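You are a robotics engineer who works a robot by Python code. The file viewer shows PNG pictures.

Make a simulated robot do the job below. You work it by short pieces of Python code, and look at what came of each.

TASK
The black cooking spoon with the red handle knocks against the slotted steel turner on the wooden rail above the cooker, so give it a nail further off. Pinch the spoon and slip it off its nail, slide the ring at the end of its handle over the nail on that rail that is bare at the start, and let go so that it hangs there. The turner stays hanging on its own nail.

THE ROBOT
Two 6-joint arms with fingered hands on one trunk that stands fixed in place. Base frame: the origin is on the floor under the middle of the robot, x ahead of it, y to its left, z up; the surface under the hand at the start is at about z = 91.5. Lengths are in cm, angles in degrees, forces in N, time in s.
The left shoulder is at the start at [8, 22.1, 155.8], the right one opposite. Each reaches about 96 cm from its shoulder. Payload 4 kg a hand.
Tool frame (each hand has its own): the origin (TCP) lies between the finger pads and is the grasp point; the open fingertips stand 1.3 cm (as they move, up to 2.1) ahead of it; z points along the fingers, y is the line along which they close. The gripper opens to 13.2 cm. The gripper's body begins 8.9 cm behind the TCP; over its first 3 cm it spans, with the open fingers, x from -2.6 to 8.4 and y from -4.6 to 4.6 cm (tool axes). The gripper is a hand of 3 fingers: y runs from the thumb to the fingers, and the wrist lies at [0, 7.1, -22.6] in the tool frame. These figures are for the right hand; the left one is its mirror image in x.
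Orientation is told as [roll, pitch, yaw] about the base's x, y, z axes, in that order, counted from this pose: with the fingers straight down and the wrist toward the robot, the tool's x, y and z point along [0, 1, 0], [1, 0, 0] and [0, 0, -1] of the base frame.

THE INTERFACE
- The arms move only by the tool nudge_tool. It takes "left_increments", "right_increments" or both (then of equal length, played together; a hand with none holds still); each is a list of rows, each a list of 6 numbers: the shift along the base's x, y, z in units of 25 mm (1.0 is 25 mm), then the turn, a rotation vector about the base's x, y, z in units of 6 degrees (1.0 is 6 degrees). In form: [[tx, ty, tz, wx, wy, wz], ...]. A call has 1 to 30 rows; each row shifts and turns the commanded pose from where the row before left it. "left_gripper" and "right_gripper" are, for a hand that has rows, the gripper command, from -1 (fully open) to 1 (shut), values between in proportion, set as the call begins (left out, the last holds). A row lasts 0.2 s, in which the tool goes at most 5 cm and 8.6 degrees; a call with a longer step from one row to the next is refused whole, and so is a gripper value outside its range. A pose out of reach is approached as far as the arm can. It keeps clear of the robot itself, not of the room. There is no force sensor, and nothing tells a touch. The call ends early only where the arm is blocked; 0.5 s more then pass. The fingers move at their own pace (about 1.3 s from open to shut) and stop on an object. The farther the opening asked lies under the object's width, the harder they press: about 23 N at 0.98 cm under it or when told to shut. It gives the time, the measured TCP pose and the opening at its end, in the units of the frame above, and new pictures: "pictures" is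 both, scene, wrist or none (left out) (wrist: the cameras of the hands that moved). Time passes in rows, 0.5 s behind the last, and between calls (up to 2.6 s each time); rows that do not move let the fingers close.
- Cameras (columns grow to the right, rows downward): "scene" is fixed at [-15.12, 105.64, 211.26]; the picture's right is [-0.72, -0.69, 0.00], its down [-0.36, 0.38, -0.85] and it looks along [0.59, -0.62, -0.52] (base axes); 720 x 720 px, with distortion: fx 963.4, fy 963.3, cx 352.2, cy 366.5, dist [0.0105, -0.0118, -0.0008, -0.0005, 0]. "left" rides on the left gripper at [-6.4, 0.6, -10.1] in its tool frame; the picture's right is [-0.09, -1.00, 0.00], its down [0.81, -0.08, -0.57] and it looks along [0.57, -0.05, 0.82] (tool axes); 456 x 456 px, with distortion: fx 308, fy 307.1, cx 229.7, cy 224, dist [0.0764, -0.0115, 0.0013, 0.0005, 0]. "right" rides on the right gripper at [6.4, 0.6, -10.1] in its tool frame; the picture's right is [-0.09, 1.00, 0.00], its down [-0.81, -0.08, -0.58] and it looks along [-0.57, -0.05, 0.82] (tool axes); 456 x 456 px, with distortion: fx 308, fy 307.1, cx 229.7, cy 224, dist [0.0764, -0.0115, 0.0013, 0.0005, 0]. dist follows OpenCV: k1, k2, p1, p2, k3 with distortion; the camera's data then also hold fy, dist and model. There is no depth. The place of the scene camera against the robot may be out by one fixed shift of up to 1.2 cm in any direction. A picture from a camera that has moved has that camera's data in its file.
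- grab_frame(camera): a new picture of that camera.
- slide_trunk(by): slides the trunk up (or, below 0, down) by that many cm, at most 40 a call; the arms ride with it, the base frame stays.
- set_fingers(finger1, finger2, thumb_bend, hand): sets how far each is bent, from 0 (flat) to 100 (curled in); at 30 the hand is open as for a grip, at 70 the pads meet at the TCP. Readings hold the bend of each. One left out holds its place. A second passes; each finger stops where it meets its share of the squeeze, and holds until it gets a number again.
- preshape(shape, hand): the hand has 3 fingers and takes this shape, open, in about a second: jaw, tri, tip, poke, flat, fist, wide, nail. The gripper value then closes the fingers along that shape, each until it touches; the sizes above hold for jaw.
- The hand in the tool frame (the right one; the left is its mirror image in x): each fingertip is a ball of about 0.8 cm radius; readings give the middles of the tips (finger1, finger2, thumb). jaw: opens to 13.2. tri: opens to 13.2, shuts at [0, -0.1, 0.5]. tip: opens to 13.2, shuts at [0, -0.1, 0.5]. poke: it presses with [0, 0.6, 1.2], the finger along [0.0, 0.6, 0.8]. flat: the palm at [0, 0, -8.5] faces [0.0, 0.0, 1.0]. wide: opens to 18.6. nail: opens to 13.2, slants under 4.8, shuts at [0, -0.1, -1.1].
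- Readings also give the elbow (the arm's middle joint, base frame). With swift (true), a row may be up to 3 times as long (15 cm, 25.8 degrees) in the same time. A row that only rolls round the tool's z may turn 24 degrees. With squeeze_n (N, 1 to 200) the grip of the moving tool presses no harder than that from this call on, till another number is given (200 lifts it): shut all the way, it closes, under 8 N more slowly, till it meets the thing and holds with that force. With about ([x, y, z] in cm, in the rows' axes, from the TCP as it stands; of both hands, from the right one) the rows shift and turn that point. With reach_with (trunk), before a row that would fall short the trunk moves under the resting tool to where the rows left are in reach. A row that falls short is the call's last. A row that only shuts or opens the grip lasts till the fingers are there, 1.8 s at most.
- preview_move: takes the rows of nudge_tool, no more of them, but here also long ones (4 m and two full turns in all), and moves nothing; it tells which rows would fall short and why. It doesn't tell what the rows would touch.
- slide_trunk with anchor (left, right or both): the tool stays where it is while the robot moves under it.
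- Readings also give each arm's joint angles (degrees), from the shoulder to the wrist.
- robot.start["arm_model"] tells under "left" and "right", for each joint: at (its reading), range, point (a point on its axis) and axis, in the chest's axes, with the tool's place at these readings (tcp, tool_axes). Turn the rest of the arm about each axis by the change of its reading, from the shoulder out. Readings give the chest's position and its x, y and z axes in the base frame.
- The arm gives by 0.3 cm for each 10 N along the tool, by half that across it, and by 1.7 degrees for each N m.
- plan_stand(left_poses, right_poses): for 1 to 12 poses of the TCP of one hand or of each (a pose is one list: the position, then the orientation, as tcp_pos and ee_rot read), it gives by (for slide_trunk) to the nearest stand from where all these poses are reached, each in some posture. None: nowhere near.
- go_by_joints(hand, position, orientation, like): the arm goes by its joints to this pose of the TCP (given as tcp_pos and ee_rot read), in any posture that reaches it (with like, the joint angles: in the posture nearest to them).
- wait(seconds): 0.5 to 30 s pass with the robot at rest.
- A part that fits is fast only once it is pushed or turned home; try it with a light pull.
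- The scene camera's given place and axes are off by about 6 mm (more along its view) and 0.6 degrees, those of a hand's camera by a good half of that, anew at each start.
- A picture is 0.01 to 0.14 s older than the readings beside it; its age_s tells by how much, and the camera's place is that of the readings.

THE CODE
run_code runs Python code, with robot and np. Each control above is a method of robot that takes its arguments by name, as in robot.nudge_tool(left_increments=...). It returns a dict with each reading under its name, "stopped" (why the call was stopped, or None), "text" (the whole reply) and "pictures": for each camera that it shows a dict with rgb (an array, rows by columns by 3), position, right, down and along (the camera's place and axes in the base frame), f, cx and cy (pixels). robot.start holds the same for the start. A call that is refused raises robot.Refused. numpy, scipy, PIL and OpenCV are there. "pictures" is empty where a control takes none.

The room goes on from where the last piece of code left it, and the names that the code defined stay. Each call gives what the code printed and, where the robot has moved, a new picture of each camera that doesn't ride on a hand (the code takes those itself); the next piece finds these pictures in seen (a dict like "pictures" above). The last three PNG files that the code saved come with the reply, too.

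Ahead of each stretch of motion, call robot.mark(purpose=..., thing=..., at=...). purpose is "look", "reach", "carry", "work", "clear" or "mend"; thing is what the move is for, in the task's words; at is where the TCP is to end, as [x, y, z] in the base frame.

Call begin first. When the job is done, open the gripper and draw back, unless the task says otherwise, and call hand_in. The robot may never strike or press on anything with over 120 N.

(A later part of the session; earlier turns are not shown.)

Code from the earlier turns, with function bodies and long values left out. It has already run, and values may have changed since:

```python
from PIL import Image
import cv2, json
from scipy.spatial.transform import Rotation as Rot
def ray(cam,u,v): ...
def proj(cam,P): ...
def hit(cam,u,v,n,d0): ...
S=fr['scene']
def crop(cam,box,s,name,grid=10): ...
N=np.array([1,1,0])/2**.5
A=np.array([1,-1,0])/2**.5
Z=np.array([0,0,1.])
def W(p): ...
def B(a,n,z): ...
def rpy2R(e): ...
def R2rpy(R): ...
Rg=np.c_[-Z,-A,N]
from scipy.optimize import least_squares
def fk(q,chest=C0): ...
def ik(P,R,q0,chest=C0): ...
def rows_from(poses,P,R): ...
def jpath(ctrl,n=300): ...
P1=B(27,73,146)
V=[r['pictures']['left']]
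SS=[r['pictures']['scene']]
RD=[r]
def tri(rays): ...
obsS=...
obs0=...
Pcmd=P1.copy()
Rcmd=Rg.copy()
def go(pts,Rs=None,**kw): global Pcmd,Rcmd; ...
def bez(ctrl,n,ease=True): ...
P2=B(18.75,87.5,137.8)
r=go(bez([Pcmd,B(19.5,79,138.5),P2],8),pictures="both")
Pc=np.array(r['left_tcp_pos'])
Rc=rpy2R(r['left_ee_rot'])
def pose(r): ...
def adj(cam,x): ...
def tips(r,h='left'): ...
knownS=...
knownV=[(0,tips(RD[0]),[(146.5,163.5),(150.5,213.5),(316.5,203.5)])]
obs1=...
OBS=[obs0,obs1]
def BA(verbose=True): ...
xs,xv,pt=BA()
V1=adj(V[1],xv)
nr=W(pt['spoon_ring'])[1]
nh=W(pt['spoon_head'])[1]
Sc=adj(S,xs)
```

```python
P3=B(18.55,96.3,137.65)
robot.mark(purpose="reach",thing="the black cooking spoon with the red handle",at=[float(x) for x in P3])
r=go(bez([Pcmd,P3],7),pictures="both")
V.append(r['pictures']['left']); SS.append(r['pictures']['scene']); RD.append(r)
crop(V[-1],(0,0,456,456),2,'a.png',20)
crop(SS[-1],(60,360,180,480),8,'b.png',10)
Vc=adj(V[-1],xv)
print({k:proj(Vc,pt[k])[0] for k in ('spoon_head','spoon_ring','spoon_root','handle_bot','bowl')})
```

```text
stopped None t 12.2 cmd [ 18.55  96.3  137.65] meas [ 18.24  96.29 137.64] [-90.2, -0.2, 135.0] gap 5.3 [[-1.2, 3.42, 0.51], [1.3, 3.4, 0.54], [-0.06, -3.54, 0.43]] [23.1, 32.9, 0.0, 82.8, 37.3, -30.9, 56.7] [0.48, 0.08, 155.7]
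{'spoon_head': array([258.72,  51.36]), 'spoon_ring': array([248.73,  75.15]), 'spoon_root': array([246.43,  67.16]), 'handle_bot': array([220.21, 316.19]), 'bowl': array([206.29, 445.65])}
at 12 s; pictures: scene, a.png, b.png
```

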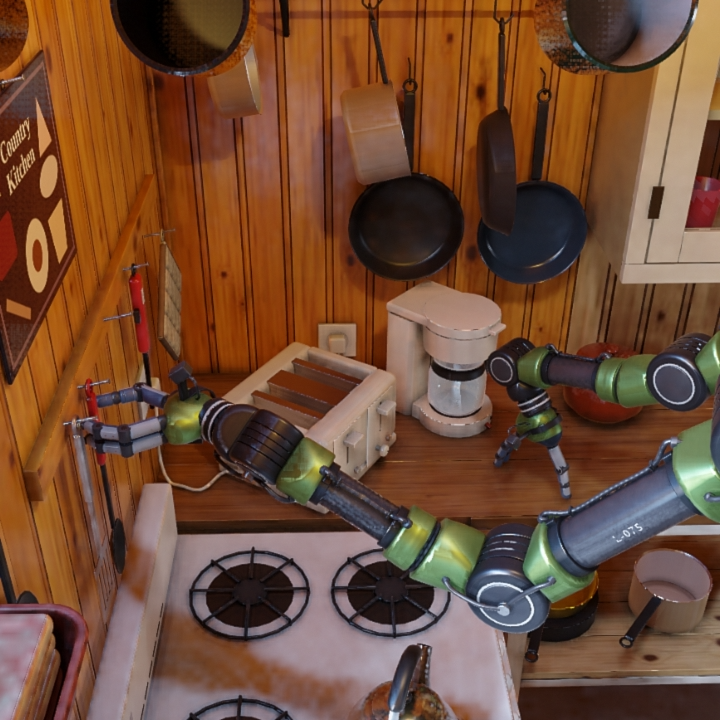

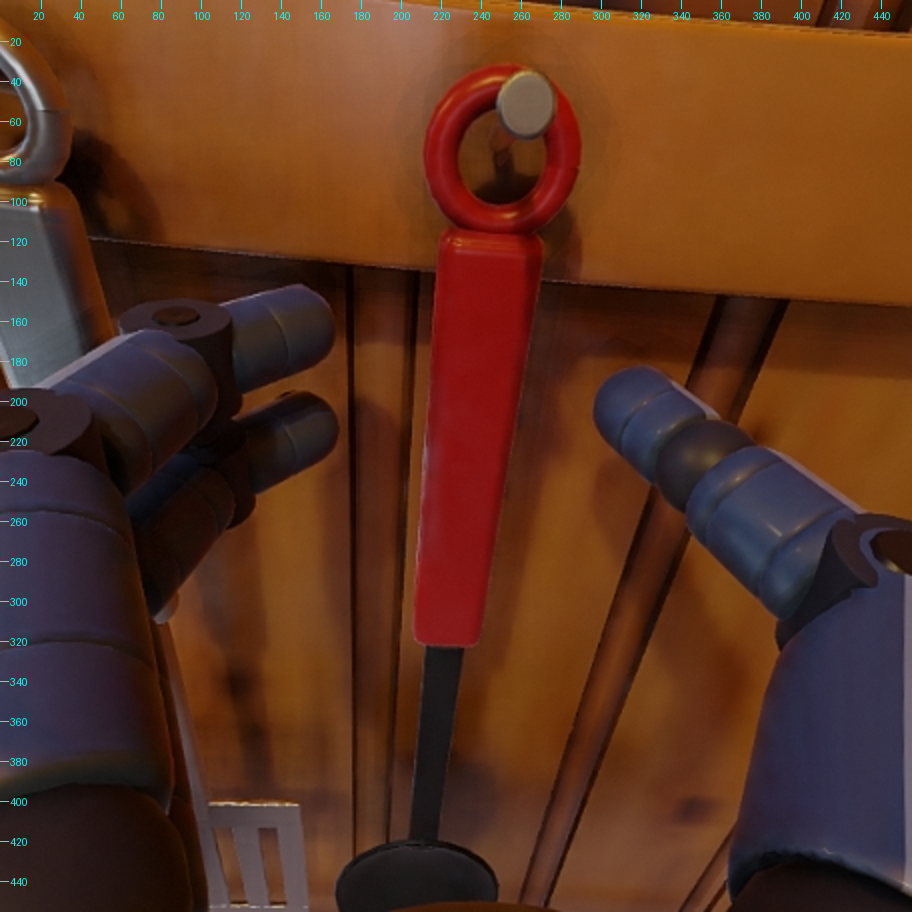

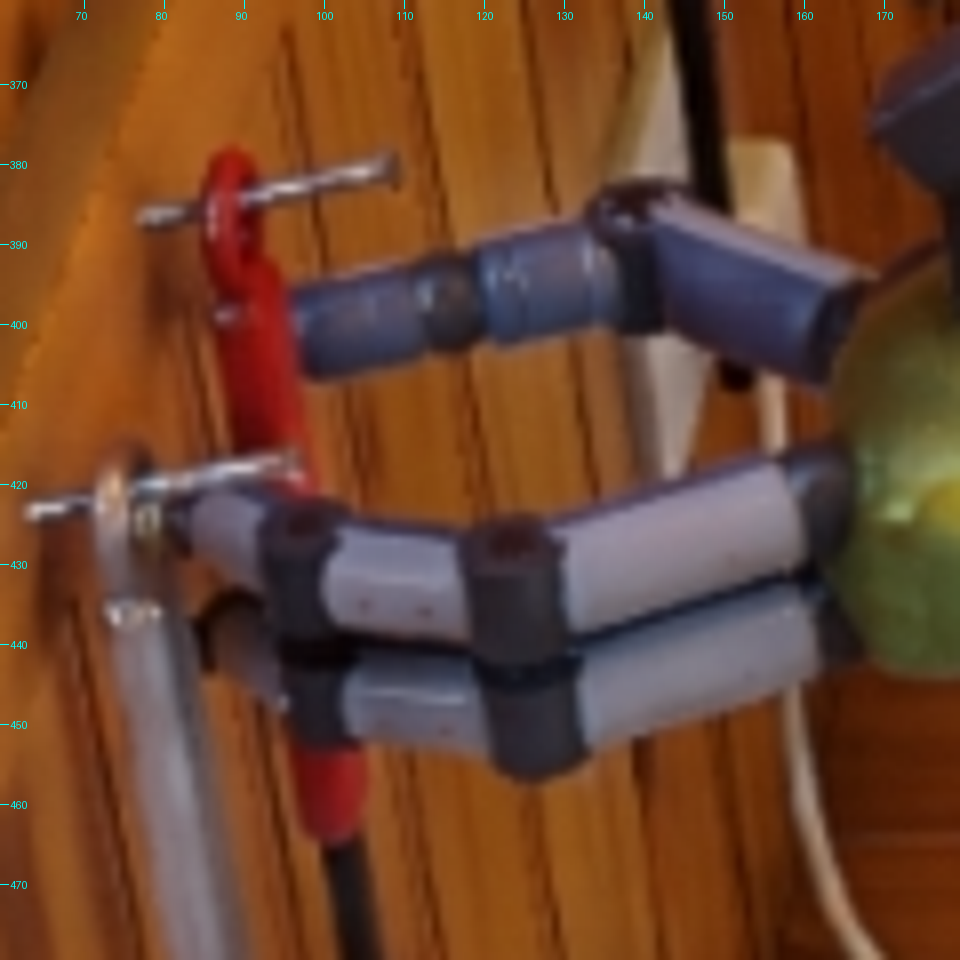

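```python
OBS.append(dict(spoon_head=(262.3,51.5),spoon_ring=(250.5,75),handle_bot=(222.3,316)))
xs,xv,pt=BA()
P4=Pcmd+0.17*A
robot.mark(purpose="reach",thing="the black cooking spoon with the red handle",at=[float(x) for x in P4])
r=go([P4]*5,left_gripper=1,squeeze_n=14,pictures="both")
V.append(r['pictures']['left']); SS.append(r['pictures']['scene']); RD.append(r); OBS.append({})
print(r['left_bend'])
crop(V[-1],(0,0,456,456),2,'a.png',20)
crop(SS[-1],(60,360,180,590),5,'b.png',10)
crop(V[-1],(195,20,305,130),8,'c.png',5)
```

```text
scene [-1.38  0.04 -0.39 -1.06  0.23  0.07] hand [-0.12  0.34 -0.4   0.14  0.05  0.  ] rms 0.5553651478452036 max 2.1188504328414552
turner_head [ 10.39  93.99 143.13] [0.09 0.1  0.08]
spoon_head [ 18.42  94.02 143.14] [0.1  0.08 0.07]
bare_head [ 35.84  93.82 143.27] [0.18 0.11 0.13]
spoon_root [ 18.39  98.16 142.22] [0.22 0.18 0.14]
bare_root [ 35.95  98.2  142.2 ] [0.2  0.12 0.14]
turner_root [ 10.43  98.15 142.19] [0.15 0.2  0.12]
spoon_ring [ 18.42  96.67 142.22] [0.1  0.09 0.07]
handle_bot [ 18.41  96.87 129.95] [0.21 0.16 0.25]
bowl [ 18.35  96.46 114.83] [0.28 0.2  0.36]
stopped None t 13.7 cmd [ 18.72  96.3  137.65] meas [ 18.55  96.33 137.52] [-90.2, -0.2, 135.0] gap 1.87 [[-1.19, 1.8, 0.48], [1.24, 1.79, 0.59], [0.03, -1.73, 0.41]] [22.9, 33.1, 0.0, 82.5, 37.1, -30.7, 56.8] [0.48, 0.08, 155.7]
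[64.0, 64.0, 65.0]
at 14 s; pictures: scene, a.png, b.png, c.png
```

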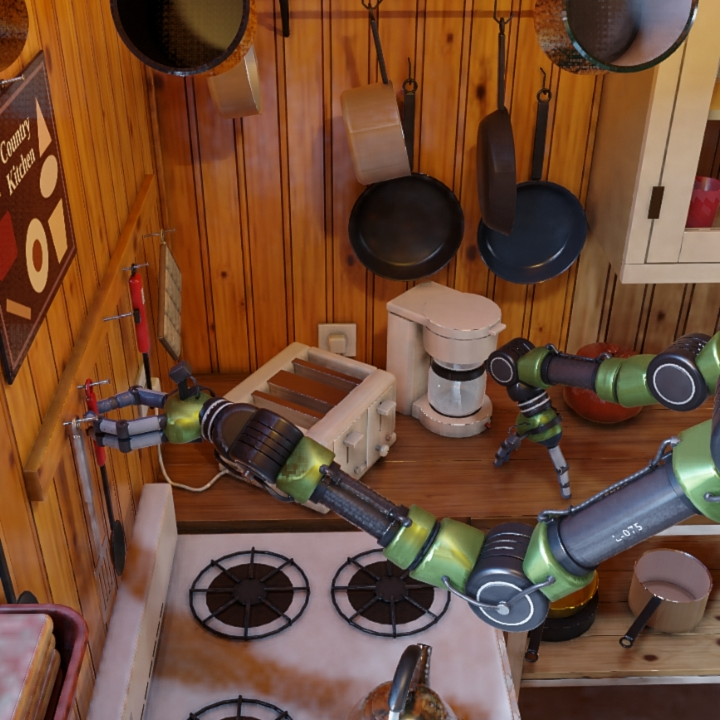

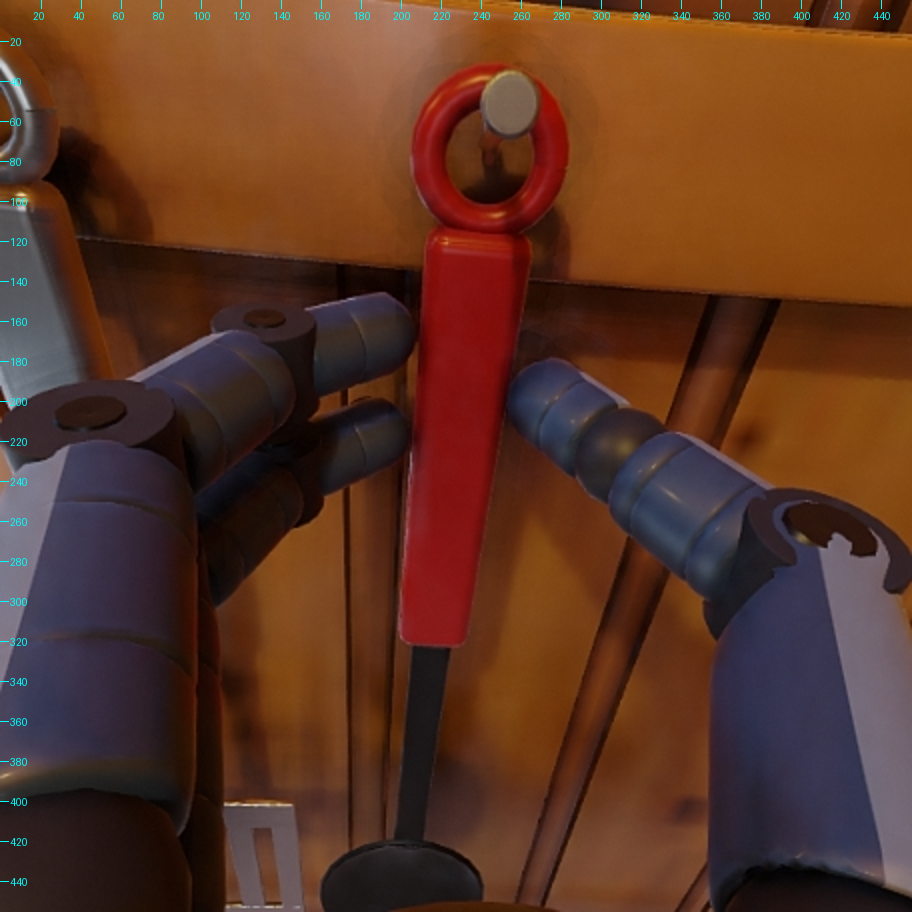

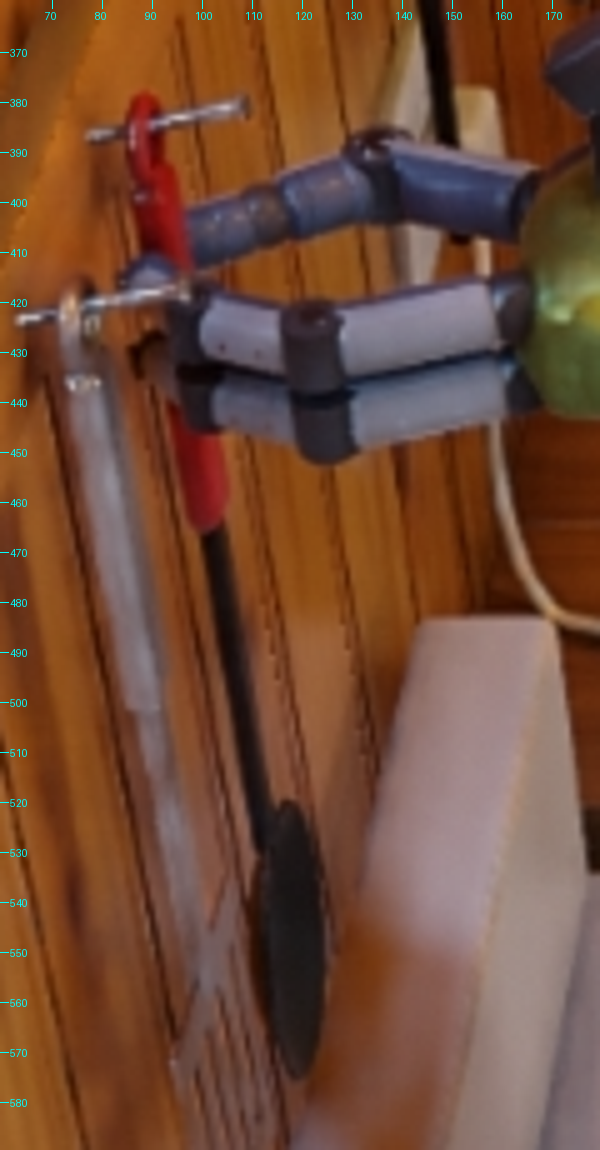

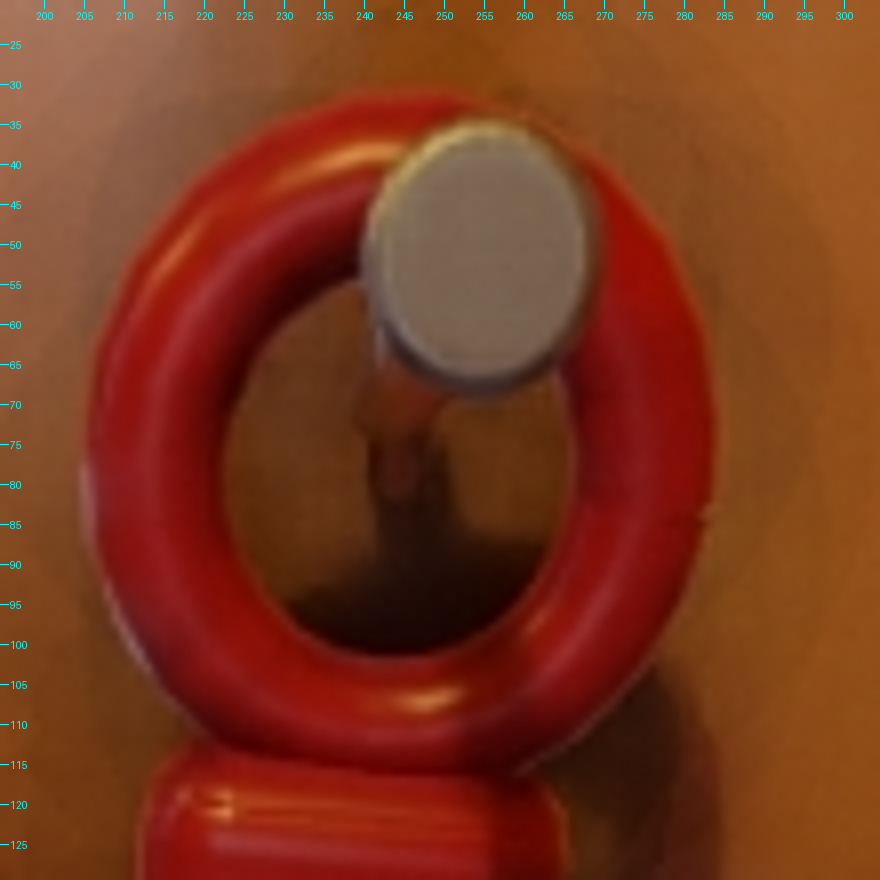

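```python
OBS[-1]=dict(spoon_head=(255,51.3))
xs,xv,pt=BA(False)
Vc=adj(V[-1],xv)
ring=hit(Vc,244.4,76,N,96.67); head_seen=hit(Vc,255,51.3,N,W(pt['spoon_head'])[1])
print(W(ring),W(head_seen),W(pt['spoon_head']))
Pm,Rm=pose(RD[-1]); ring_tool=Rm.T@(ring-Pm); print('ring in tool',ring_tool)
off=ring-Pcmd   # ring = commanded TCP + off
sl=0.23
hw=W(head_seen)
def on_axis(hw,n,dz=0): return B(hw[0],n,hw[2]+(hw[1]-n)*sl+dz)
pts=[on_axis(hw,n,dz)-off for n,dz in ((96.62,-.15),(96.3,0),(95.8,0),(95.2,0),(94.6,0),(94.0,0),(93.4,0),(92.6,0),(91.8,0),(91.2,0))]
print(W(np.array(pts)))
robot.mark(purpose="carry",thing="the black cooking spoon, off its nail",at=[float(x) for x in pts[-1]])
r=go(pts,pictures="both")
V.append(r['pictures']['left']); SS.append(r['pictures']['scene']); RD.append(r); OBS.append({})
crop(V[-1],(0,0,456,456),2,'a.png',20)
crop(SS[-1],(60,290,200,590),4,'b.png',10)
crop(V[-1],(195,20,305,130),8,'c.png',5)
```

```text
[ 18.38  96.67 142.12] [ 18.41  94.02 143.08] [ 18.42  94.02 143.12]
ring in tool [-4.6   0.18  0.36]
[[ 18.75  96.25 137.86]
 [ 18.75  95.93 138.09]
 [ 18.75  95.43 138.2 ]
 [ 18.75  94.83 138.34]
 [ 18.75  94.23 138.48]
 [ 18.75  93.63 138.62]
 [ 18.75  93.03 138.75]
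 [ 18.75  92.23 138.94]
 [ 18.75  91.43 139.12]
 [ 18.75  90.83 139.26]]
stopped None t 16.2 cmd [ 18.75  90.83 139.26] meas [ 18.48  90.75 139.18] [-90.2, -0.2, 135.0] gap 1.73 [[-1.24, 1.59, 0.46], [1.11, 1.69, 0.49], [0.09, -1.29, 0.29]] [20.6, 26.9, 0.0, 95.9, 27.4, -35.8, 67.0] [0.45, 0.06, 155.7]
at 16 s; pictures: scene, a.png, b.png, c.png
```

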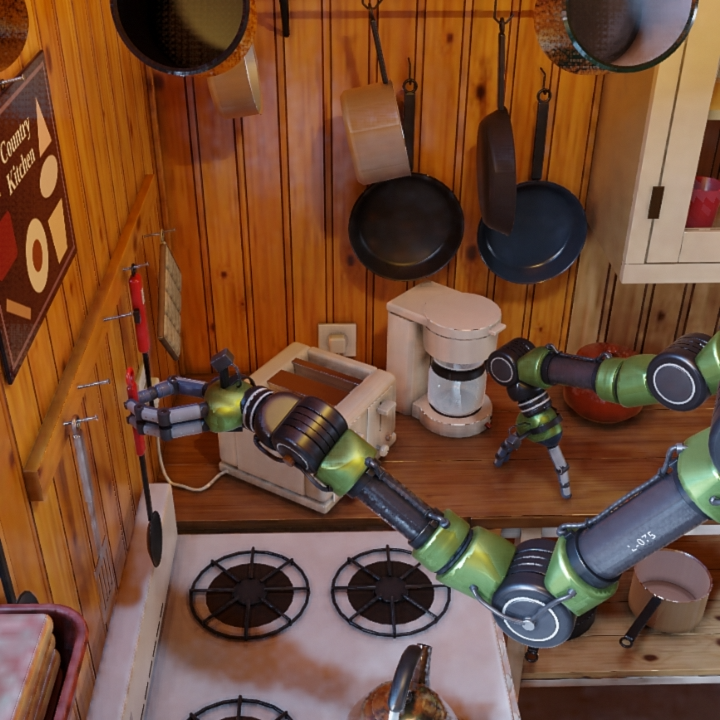

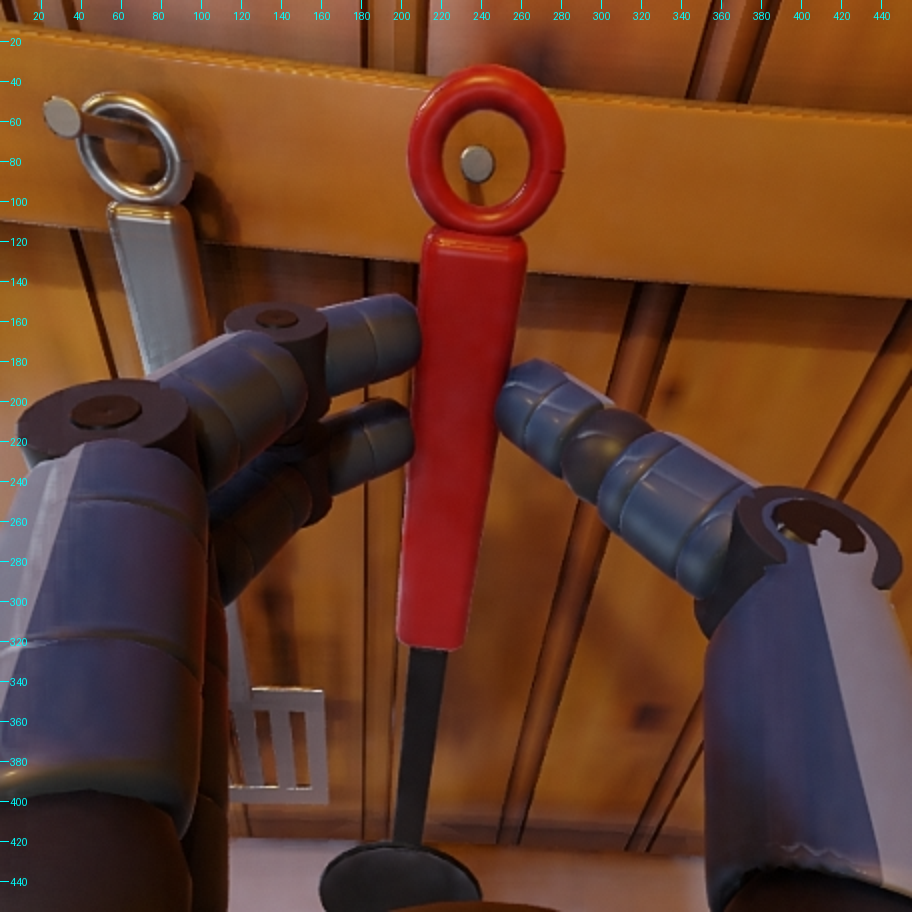

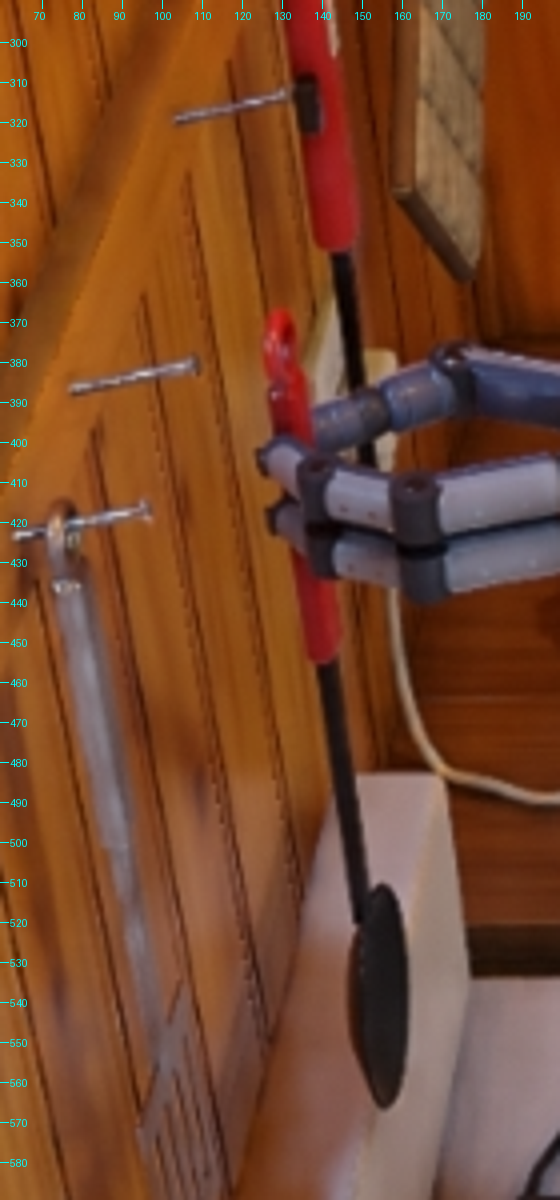

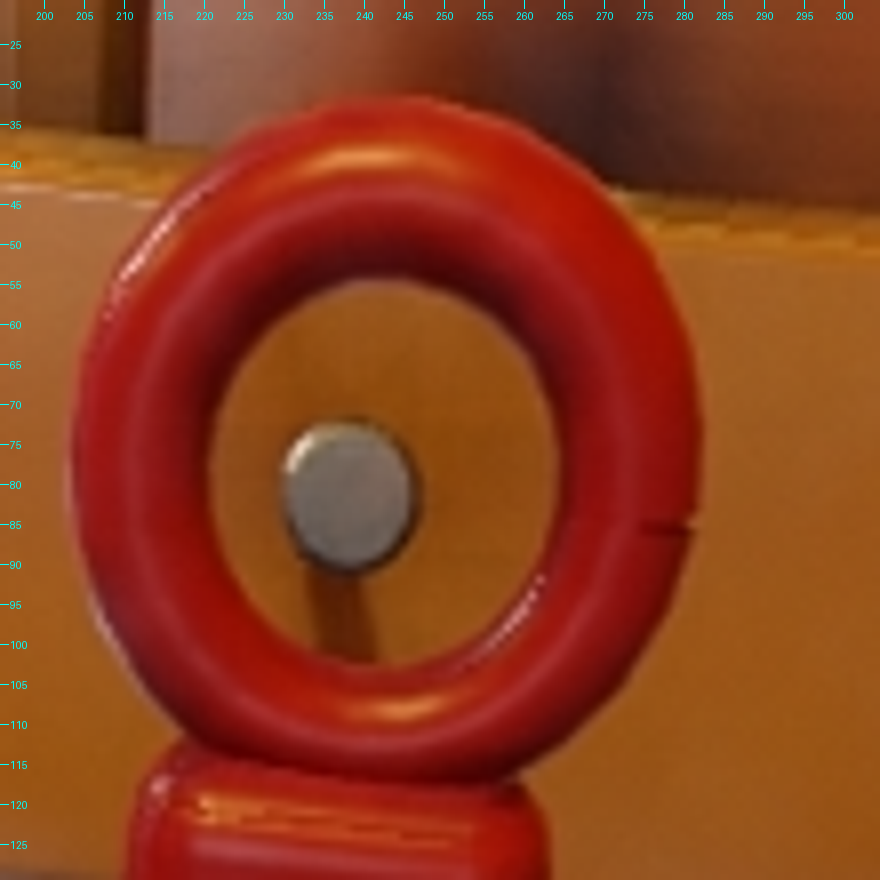

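```python
OBS[-1]=dict(spoon_head=(238.3,81.3))
xs,xv,pt=BA()
d=pt['bare_head']-pt['spoon_head']; print(W(d))
P5=Pcmd+d
pts=bez([Pcmd,Pcmd+d*0.5-1.5*N,P5],10)
test=pts+[P5+(N-0.23*Z)*s for s in (1,2,3,4,5,5.8)]
print(robot.preview_move(left_increments=[[float(x) for x in w] for w in rows_from([(p,Rcmd) for p in test],Pcmd,Rcmd)])['text'])
q=np.array([20.6,26.9,95.9,27.4,-35.8,67.0])
for p in test:
    q,e=ik(p,Rcmd,q); print(q.round(1),round(e,2))
robot.mark(purpose="carry",thing="the black cooking spoon, to the bare nail",at=[float(x) for x in P5])
r=go(pts,pictures="both")
V.append(r['pictures']['left']); SS.append(r['pictures']['scene']); RD.append(r); OBS.append({})
crop(V[-1],(0,0,456,456),2,'a.png',20)
crop(SS[-1],(90,270,190,370),9,'b.png',10)
crop(V[-1],(195,20,305,130),8,'c.png',5)
```

```text
scene [-1.41  0.03 -0.33 -1.07  0.24  0.06] hand [-0.11  0.32 -0.38  0.12  0.02 -0.02] rms 0.6321470140150325 max 2.1326401932073757
turner_head [ 10.4   93.98 143.13] [0.09 0.1  0.08]
spoon_head [ 18.41  93.99 143.11] [0.1  0.08 0.07]
bare_head [ 35.82  93.8  143.27] [0.18 0.11 0.13]
spoon_root [ 18.39  98.15 142.22] [0.22 0.18 0.14]
bare_root [ 35.92  98.18 142.2 ] [0.2  0.12 0.14]
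turner_root [ 10.43  98.14 142.19] [0.15 0.2  0.12]
spoon_ring [ 18.42  96.66 142.22] [0.1  0.09 0.07]
handle_bot [ 18.4   96.87 129.96] [0.21 0.16 0.25]
bowl [ 18.35  96.45 114.84] [0.28 0.2  0.36]
[17.4  -0.19  0.16]
every row is in reach
left fingertips at the last pose, as now bent (base frame): [[92.8, 44.2, 139.3], [92.7, 44.3, 136.9], [94.8, 42.0, 138.1]]
[ 19.2  27.9  93.8  25.6 -34.5  68.4] 0.0
[ 17.6  28.6  92.7  23.2 -33.5  70.3] 0.0
[ 15.7  29.6  91.1  20.3 -32.3  72.6] 0.0
[ 13.7  30.9  88.9  17.1 -30.9  75.2] 0.0
[ 11.8  32.5  86.2  13.9 -29.4  77.9] 0.0
[  9.9  34.3  83.   10.6 -27.7  80.6] 0.0
[  8.3  36.3  79.5   7.6 -26.   83.2] 0.0
[  7.   38.3  76.    4.8 -24.4  85.6] 0.0
[  5.9  40.1  72.7   2.4 -22.9  87.8] 0.0
[  5.2  41.5  70.1   0.6 -21.7  89.4] 0.0
[  5.8  42.8  67.4   2.4 -20.2  87.8] 0.0
[  6.4  44.1  64.6   4.4 -18.8  85.9] 0.0
[  7.   45.5  61.6   6.7 -17.2  83.6] 0.0
[  7.5  47.1  58.3   9.4 -15.6  80.9] 0.0
[  8.1  48.7  54.8  12.8 -13.9  77.5] 0.0
[  8.5  50.1  51.8  16.4 -12.4  74. ] 0.0
stopped None t 18.8 cmd [ 36.15  90.64 139.42] meas [ 35.97  90.49 139.34] [-90.2, -0.2, 135.1] gap 1.73 [[-1.24, 1.59, 0.46], [1.11, 1.69, 0.49], [0.09, -1.29, 0.29]] [5.3, 40.5, 0.0, 72.4, 0.7, -22.7, 89.1] [0.62, 0.07, 155.71]
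at 19 s; pictures: scene, a.png, b.png, c.png
```

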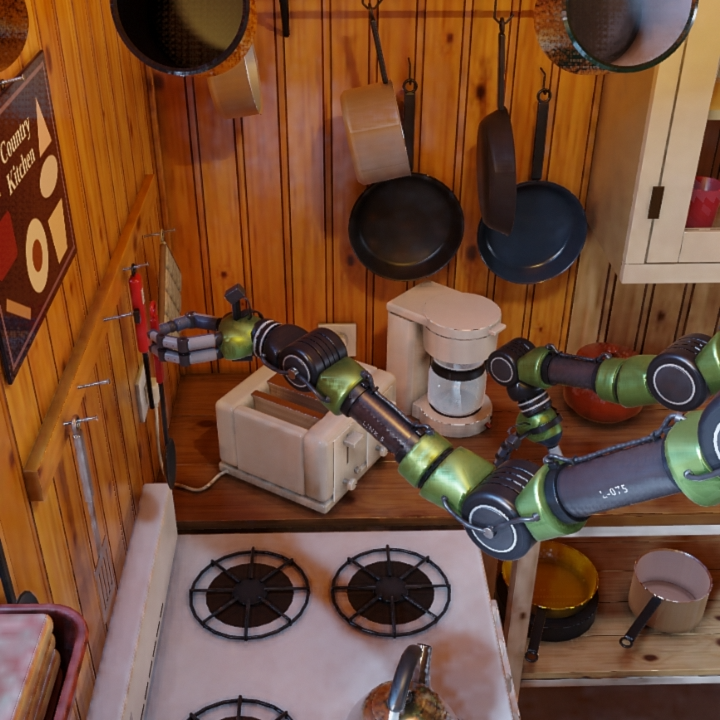

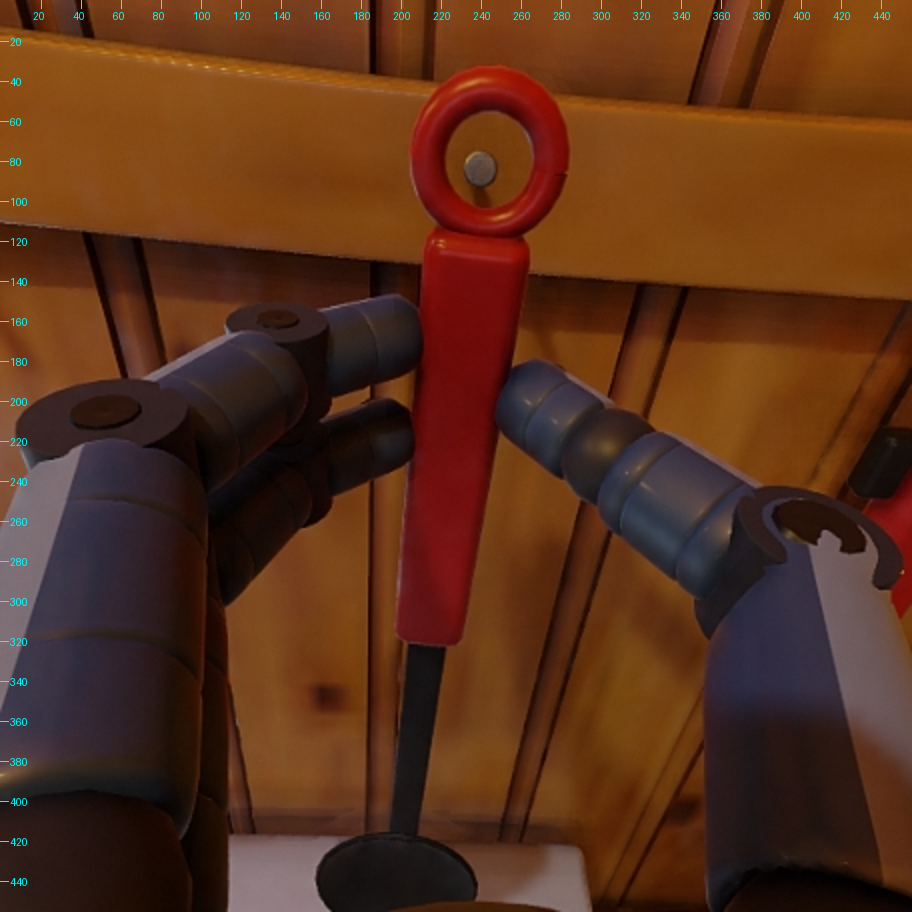

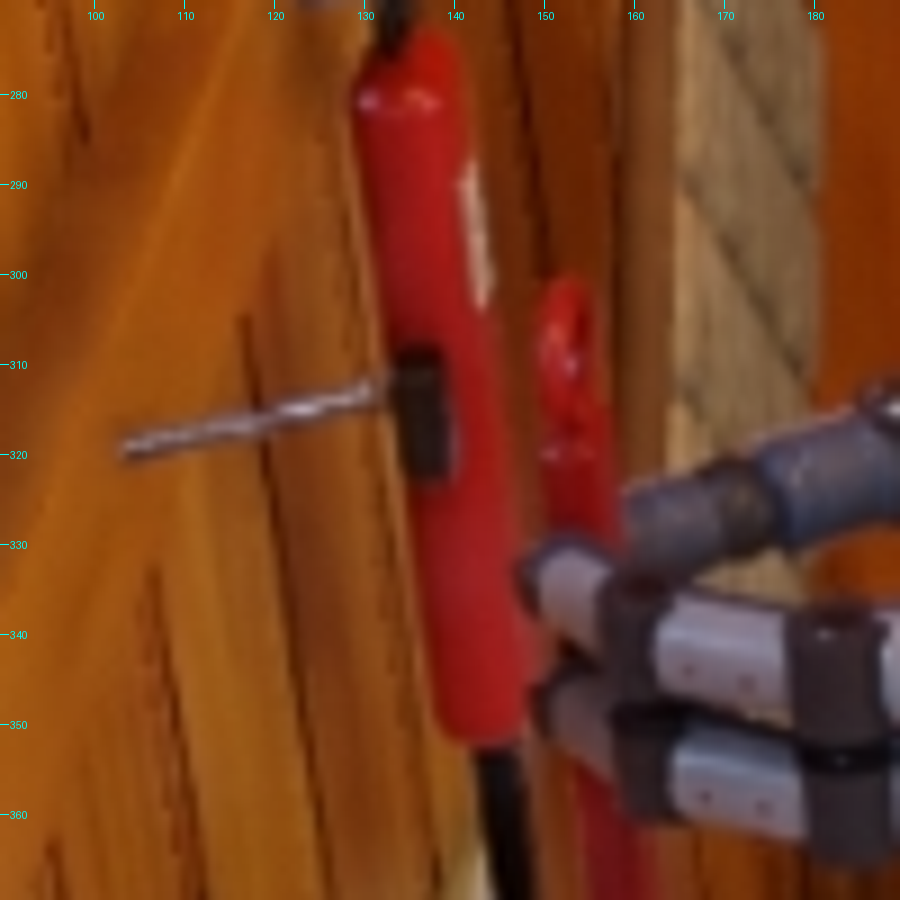

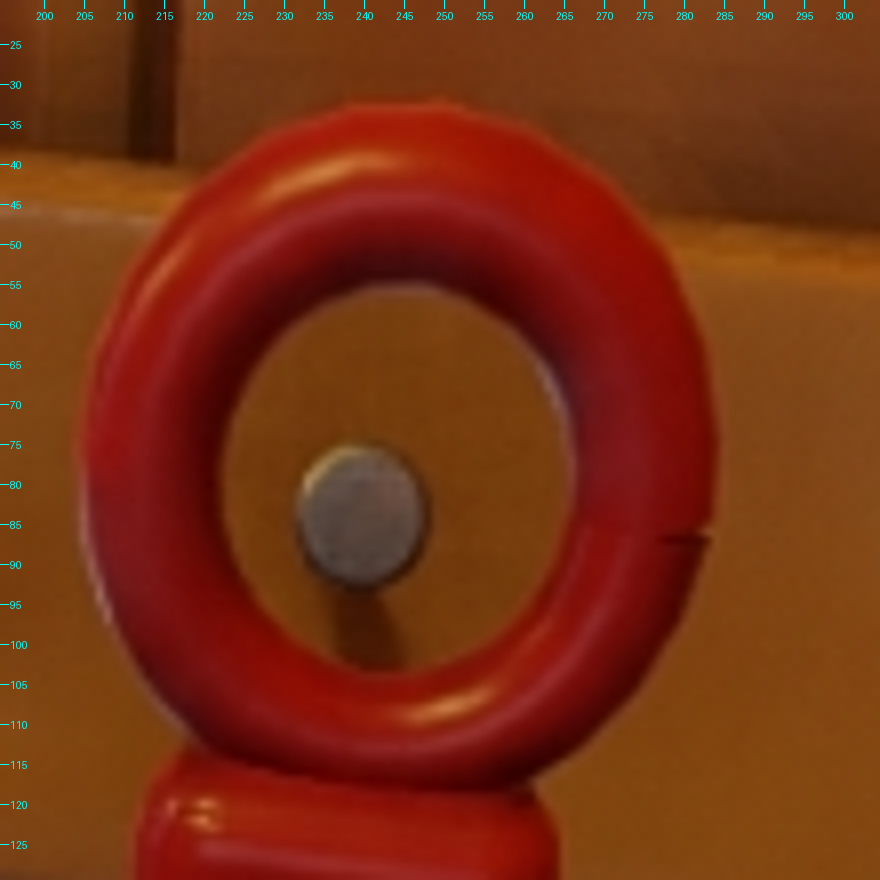

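```python
OBS[-1]=dict(bare_head=(239.7,84))
xs,xv,pt=BA(False)
Vc=adj(V[-1],xv); Pm,Rm=pose(RD[-1])
nring=W(Pm)[1]+0.38
ring=hit(Vc,244.3,77.3,N,nring); head_seen=hit(Vc,239.7,84,N,W(pt['bare_head'])[1])
print('ring',W(ring),'head',W(head_seen),W(pt['bare_head']),W(pt['bare_root']))
off=ring-Pcmd; hw=W(head_seen); sl=0.24
pts=[on_axis(hw,n,dz)-off for n,dz in ((91.6,0),(92.3,0),(93.0,0),(93.6,0),(94.2,0),(94.8,0),(95.4,0),(96.0,0),(96.4,-.1),(96.55,-.28),(96.55,-.42))]
print(W(np.array(pts)))
robot.mark(purpose="carry",thing="the spoon's ring, over the bare nail",at=[float(x) for x in pts[-1]])
r=go(pts,pictures="both")
V.append(r['pictures']['left']); SS.append(r['pictures']['scene']); RD.append(r); OBS.append({})
crop(V[-1],(0,0,456,456),2,'a.png',20)
crop(SS[-1],(90,270,190,370),9,'b.png',10)
crop(V[-1],(195,20,305,130),8,'c.png',5)
```

```text
ring [ 35.87  90.87 144.04] head [ 35.88  93.83 143.29] [ 35.87  93.83 143.29] [ 35.94  98.2  142.21]
[[ 36.17  91.37 139.21]
 [ 36.17  92.07 139.04]
 [ 36.17  92.77 138.87]
 [ 36.17  93.37 138.73]
 [ 36.17  93.97 138.58]
 [ 36.17  94.57 138.44]
 [ 36.17  95.17 138.3 ]
 [ 36.17  95.77 138.15]
 [ 36.17  96.17 137.96]
 [ 36.17  96.32 137.74]
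 [ 36.17  96.32 137.6 ]]
stopped None t 21.5 cmd [ 36.17  96.32 137.6 ] meas [ 36.02  96.27 137.57] [-90.2, -0.2, 135.1] gap 1.68 [[-1.23, 1.59, 0.34], [1.15, 1.68, 0.51], [-0.03, -1.47, 0.26]] [8.4, 48.4, 0.0, 54.8, 15.1, -13.4, 75.0] [0.63, 0.09, 155.71]
at 21 s; pictures: scene, a.png, b.png, c.png
```

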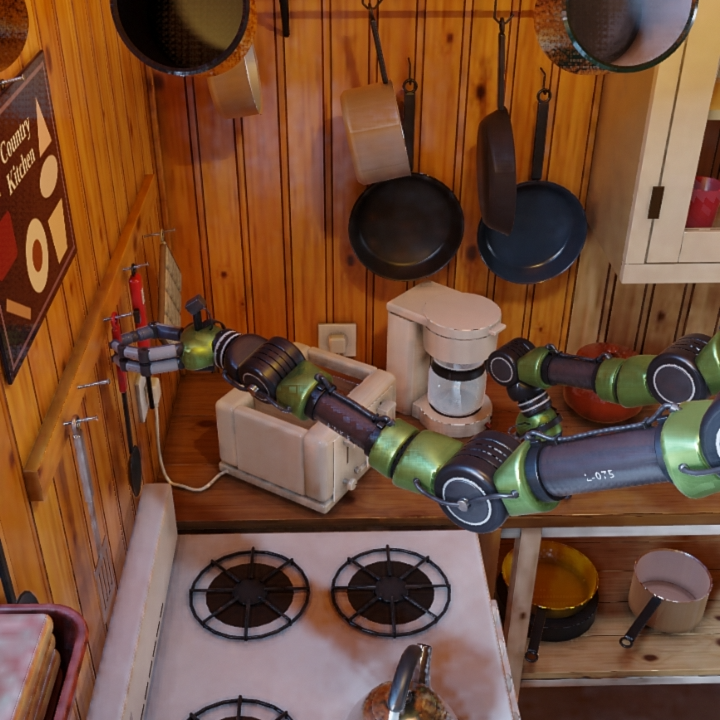

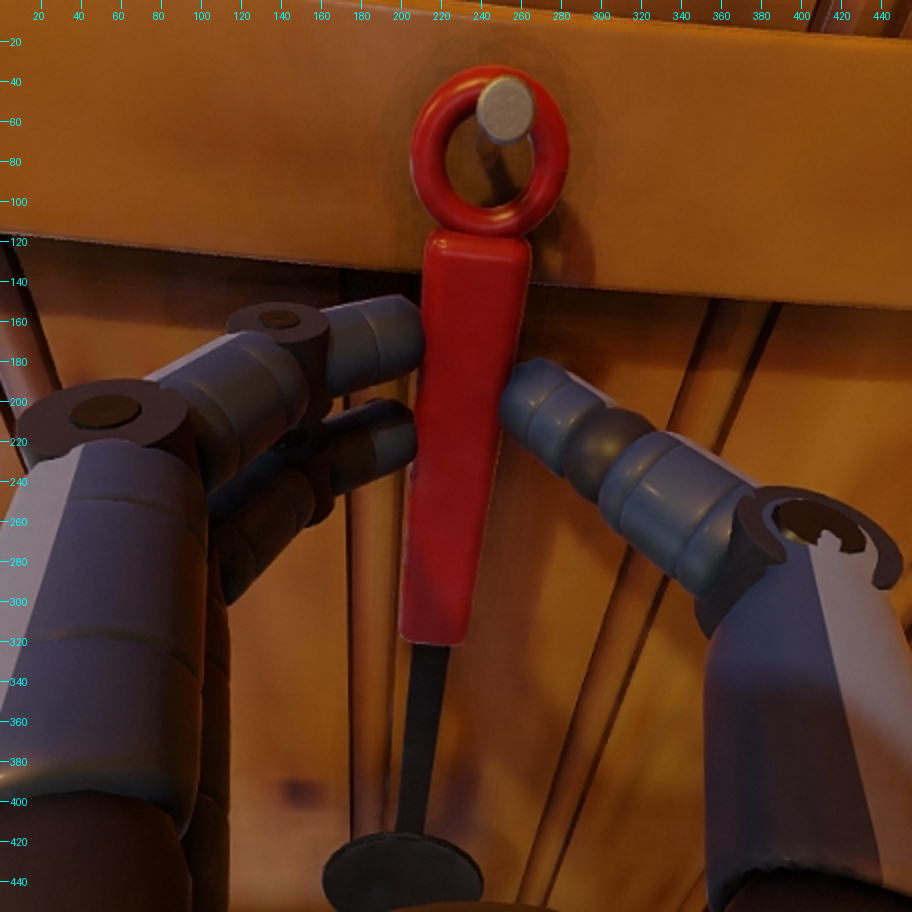

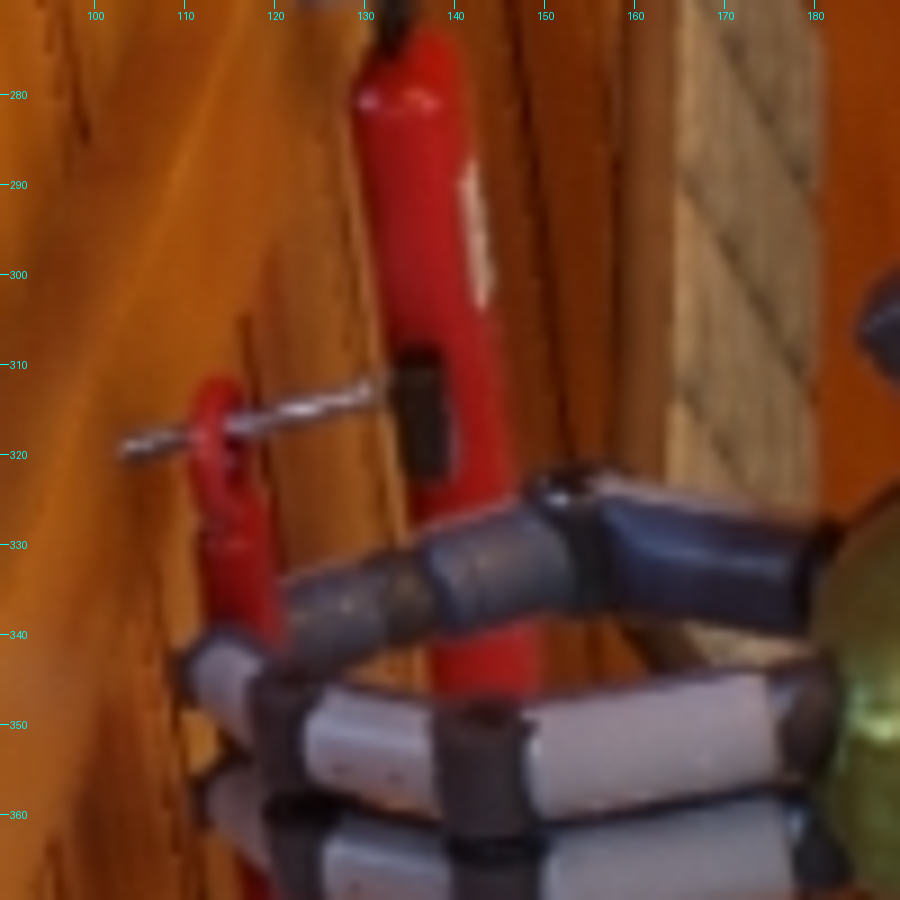

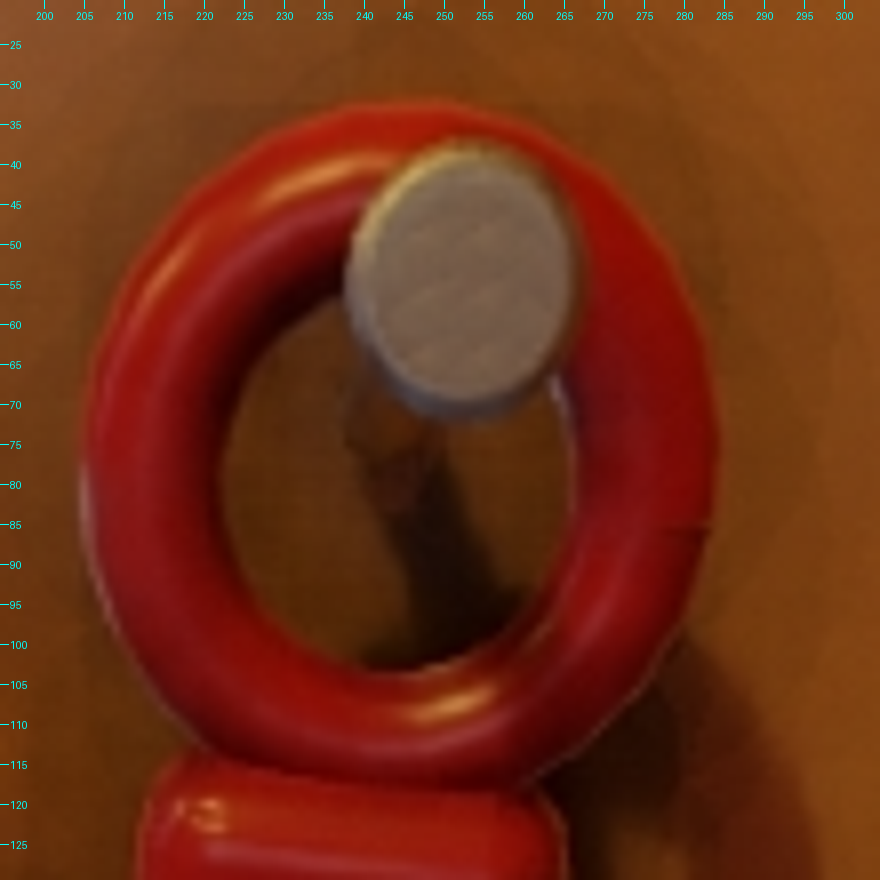

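```python
P7=B(35,77,141)
pts=[Pcmd.copy()]*3+bez([Pcmd,Pcmd-10*N,P7],10)
robot.mark(purpose="clear",thing="the black cooking spoon on its new nail",at=[float(x) for x in P7])
r=go(pts,left_gripper=-1,pictures="both")
V.append(r['pictures']['left']); SS.append(r['pictures']['scene']); RD.append(r); OBS.append({})
crop(V[-1],(0,0,456,456),2,'a.png',20)
crop(SS[-1],(40,220,220,640),3,'b.png',20)
print(r['right_tcp_pos'])
```

```text
stopped None t 26.9 cmd [ 35.  77. 141.] meas [ 34.85  76.92 140.88] [-90.2, -0.2, 135.1] gap 13.22 [[-1.28, 7.51, 0.65], [1.2, 7.36, 0.58], [0.06, -7.49, 0.51]] [-3.8, 26.0, 0.0, 100.3, -14.6, -37.1, 101.4] [0.45, 0.03, 155.82]
[59.99, -22.05, 94.2]
at 27 s; pictures: scene, a.png, b.png
```

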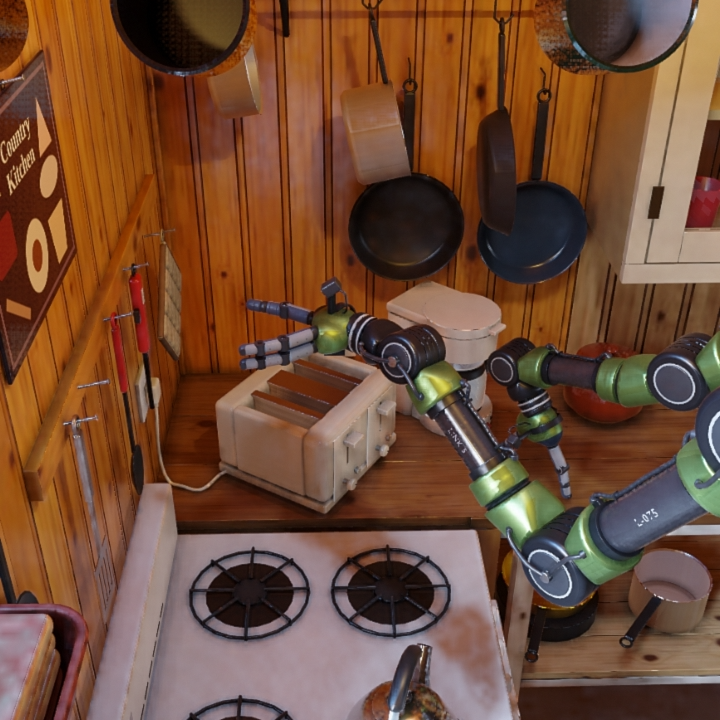

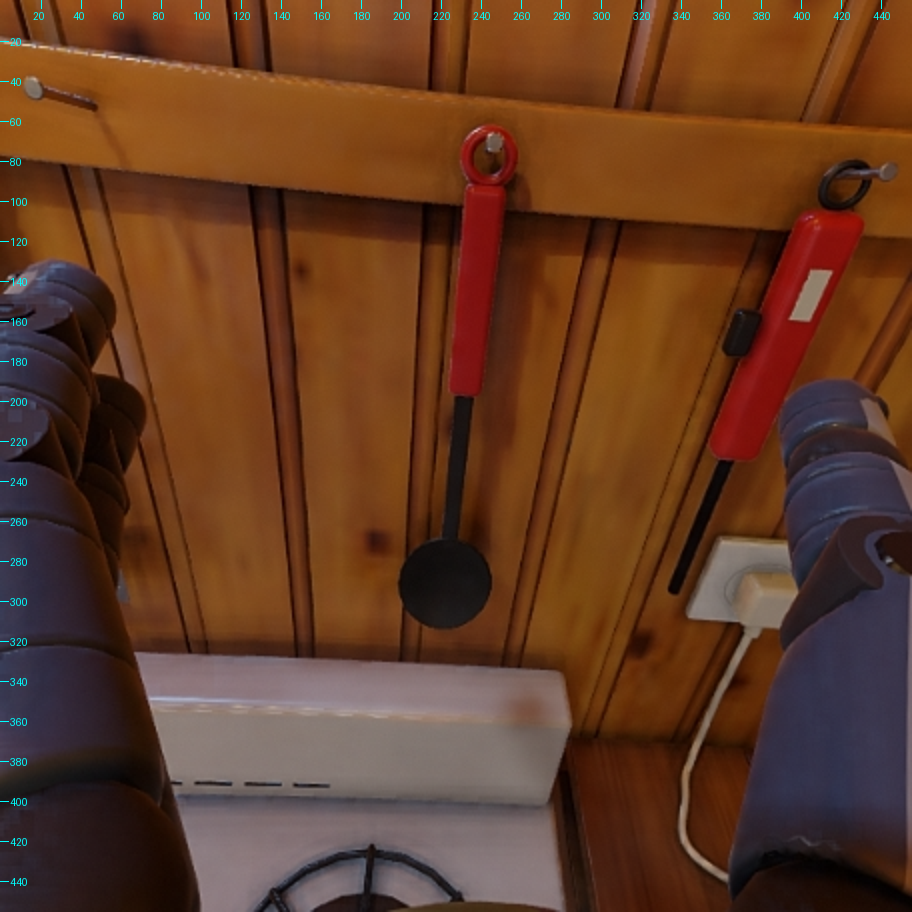

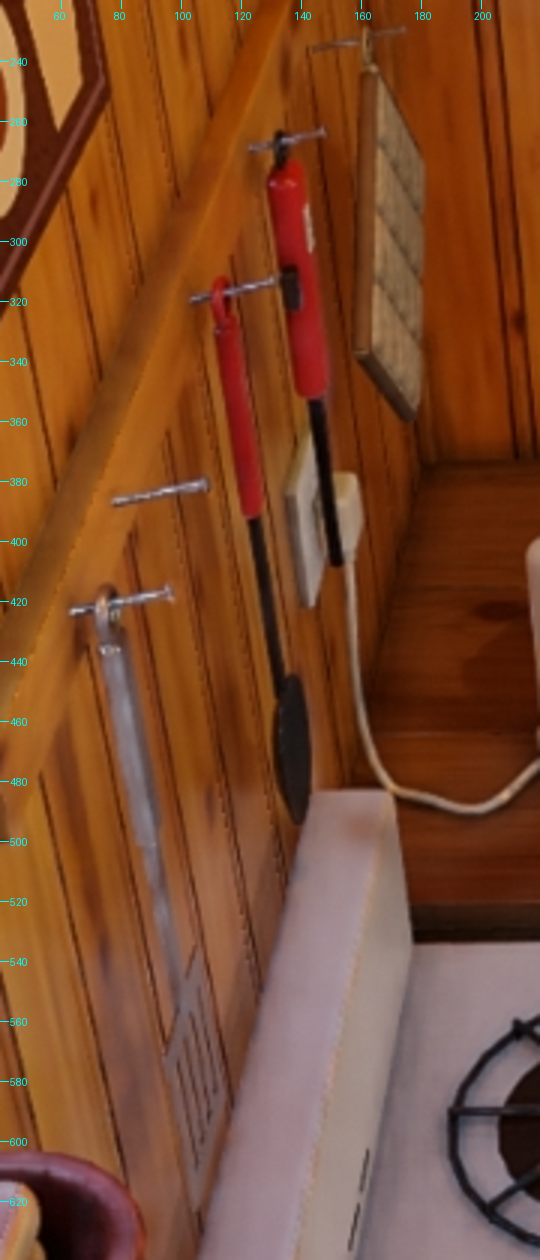

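```python
a=robot.grab_frame(camera='left')['pictures']['left']; s=robot.grab_frame(camera='scene')['pictures']['scene']
def bowl(c):
    g=c['rgb'][262:320,192:255].astype(int); m=(g[...,0]-g[...,2]<18)&(g.sum(2)<150)
    y,x=np.nonzero(m); return x.mean()+192,y.mean()+262,m.sum()
print(bowl(V[-1]),bowl(a),'plumb would be',proj(adj(a,xv),B(35.9,96.45,114.85)))
dif=np.abs(cv2.GaussianBlur(s['rgb'],(5,5),0).astype(int)-cv2.GaussianBlur(S['rgb'],(5,5),0).astype(int)).max(2)
Image.fromarray(np.clip(dif*4,0,255).astype(np.uint8)).save('a.png')
crop(s,(90,290,160,360),10,'b.png',10)
```

```text
(np.float64(222.13535736875394), np.float64(290.11954459203037), np.int64(1581)) (np.float64(222.12055837563452), np.float64(290.0247461928934), np.int64(1576)) plumb would be [[222.52 291.77]]
at 27 s; pictures: a.png, b.png
```

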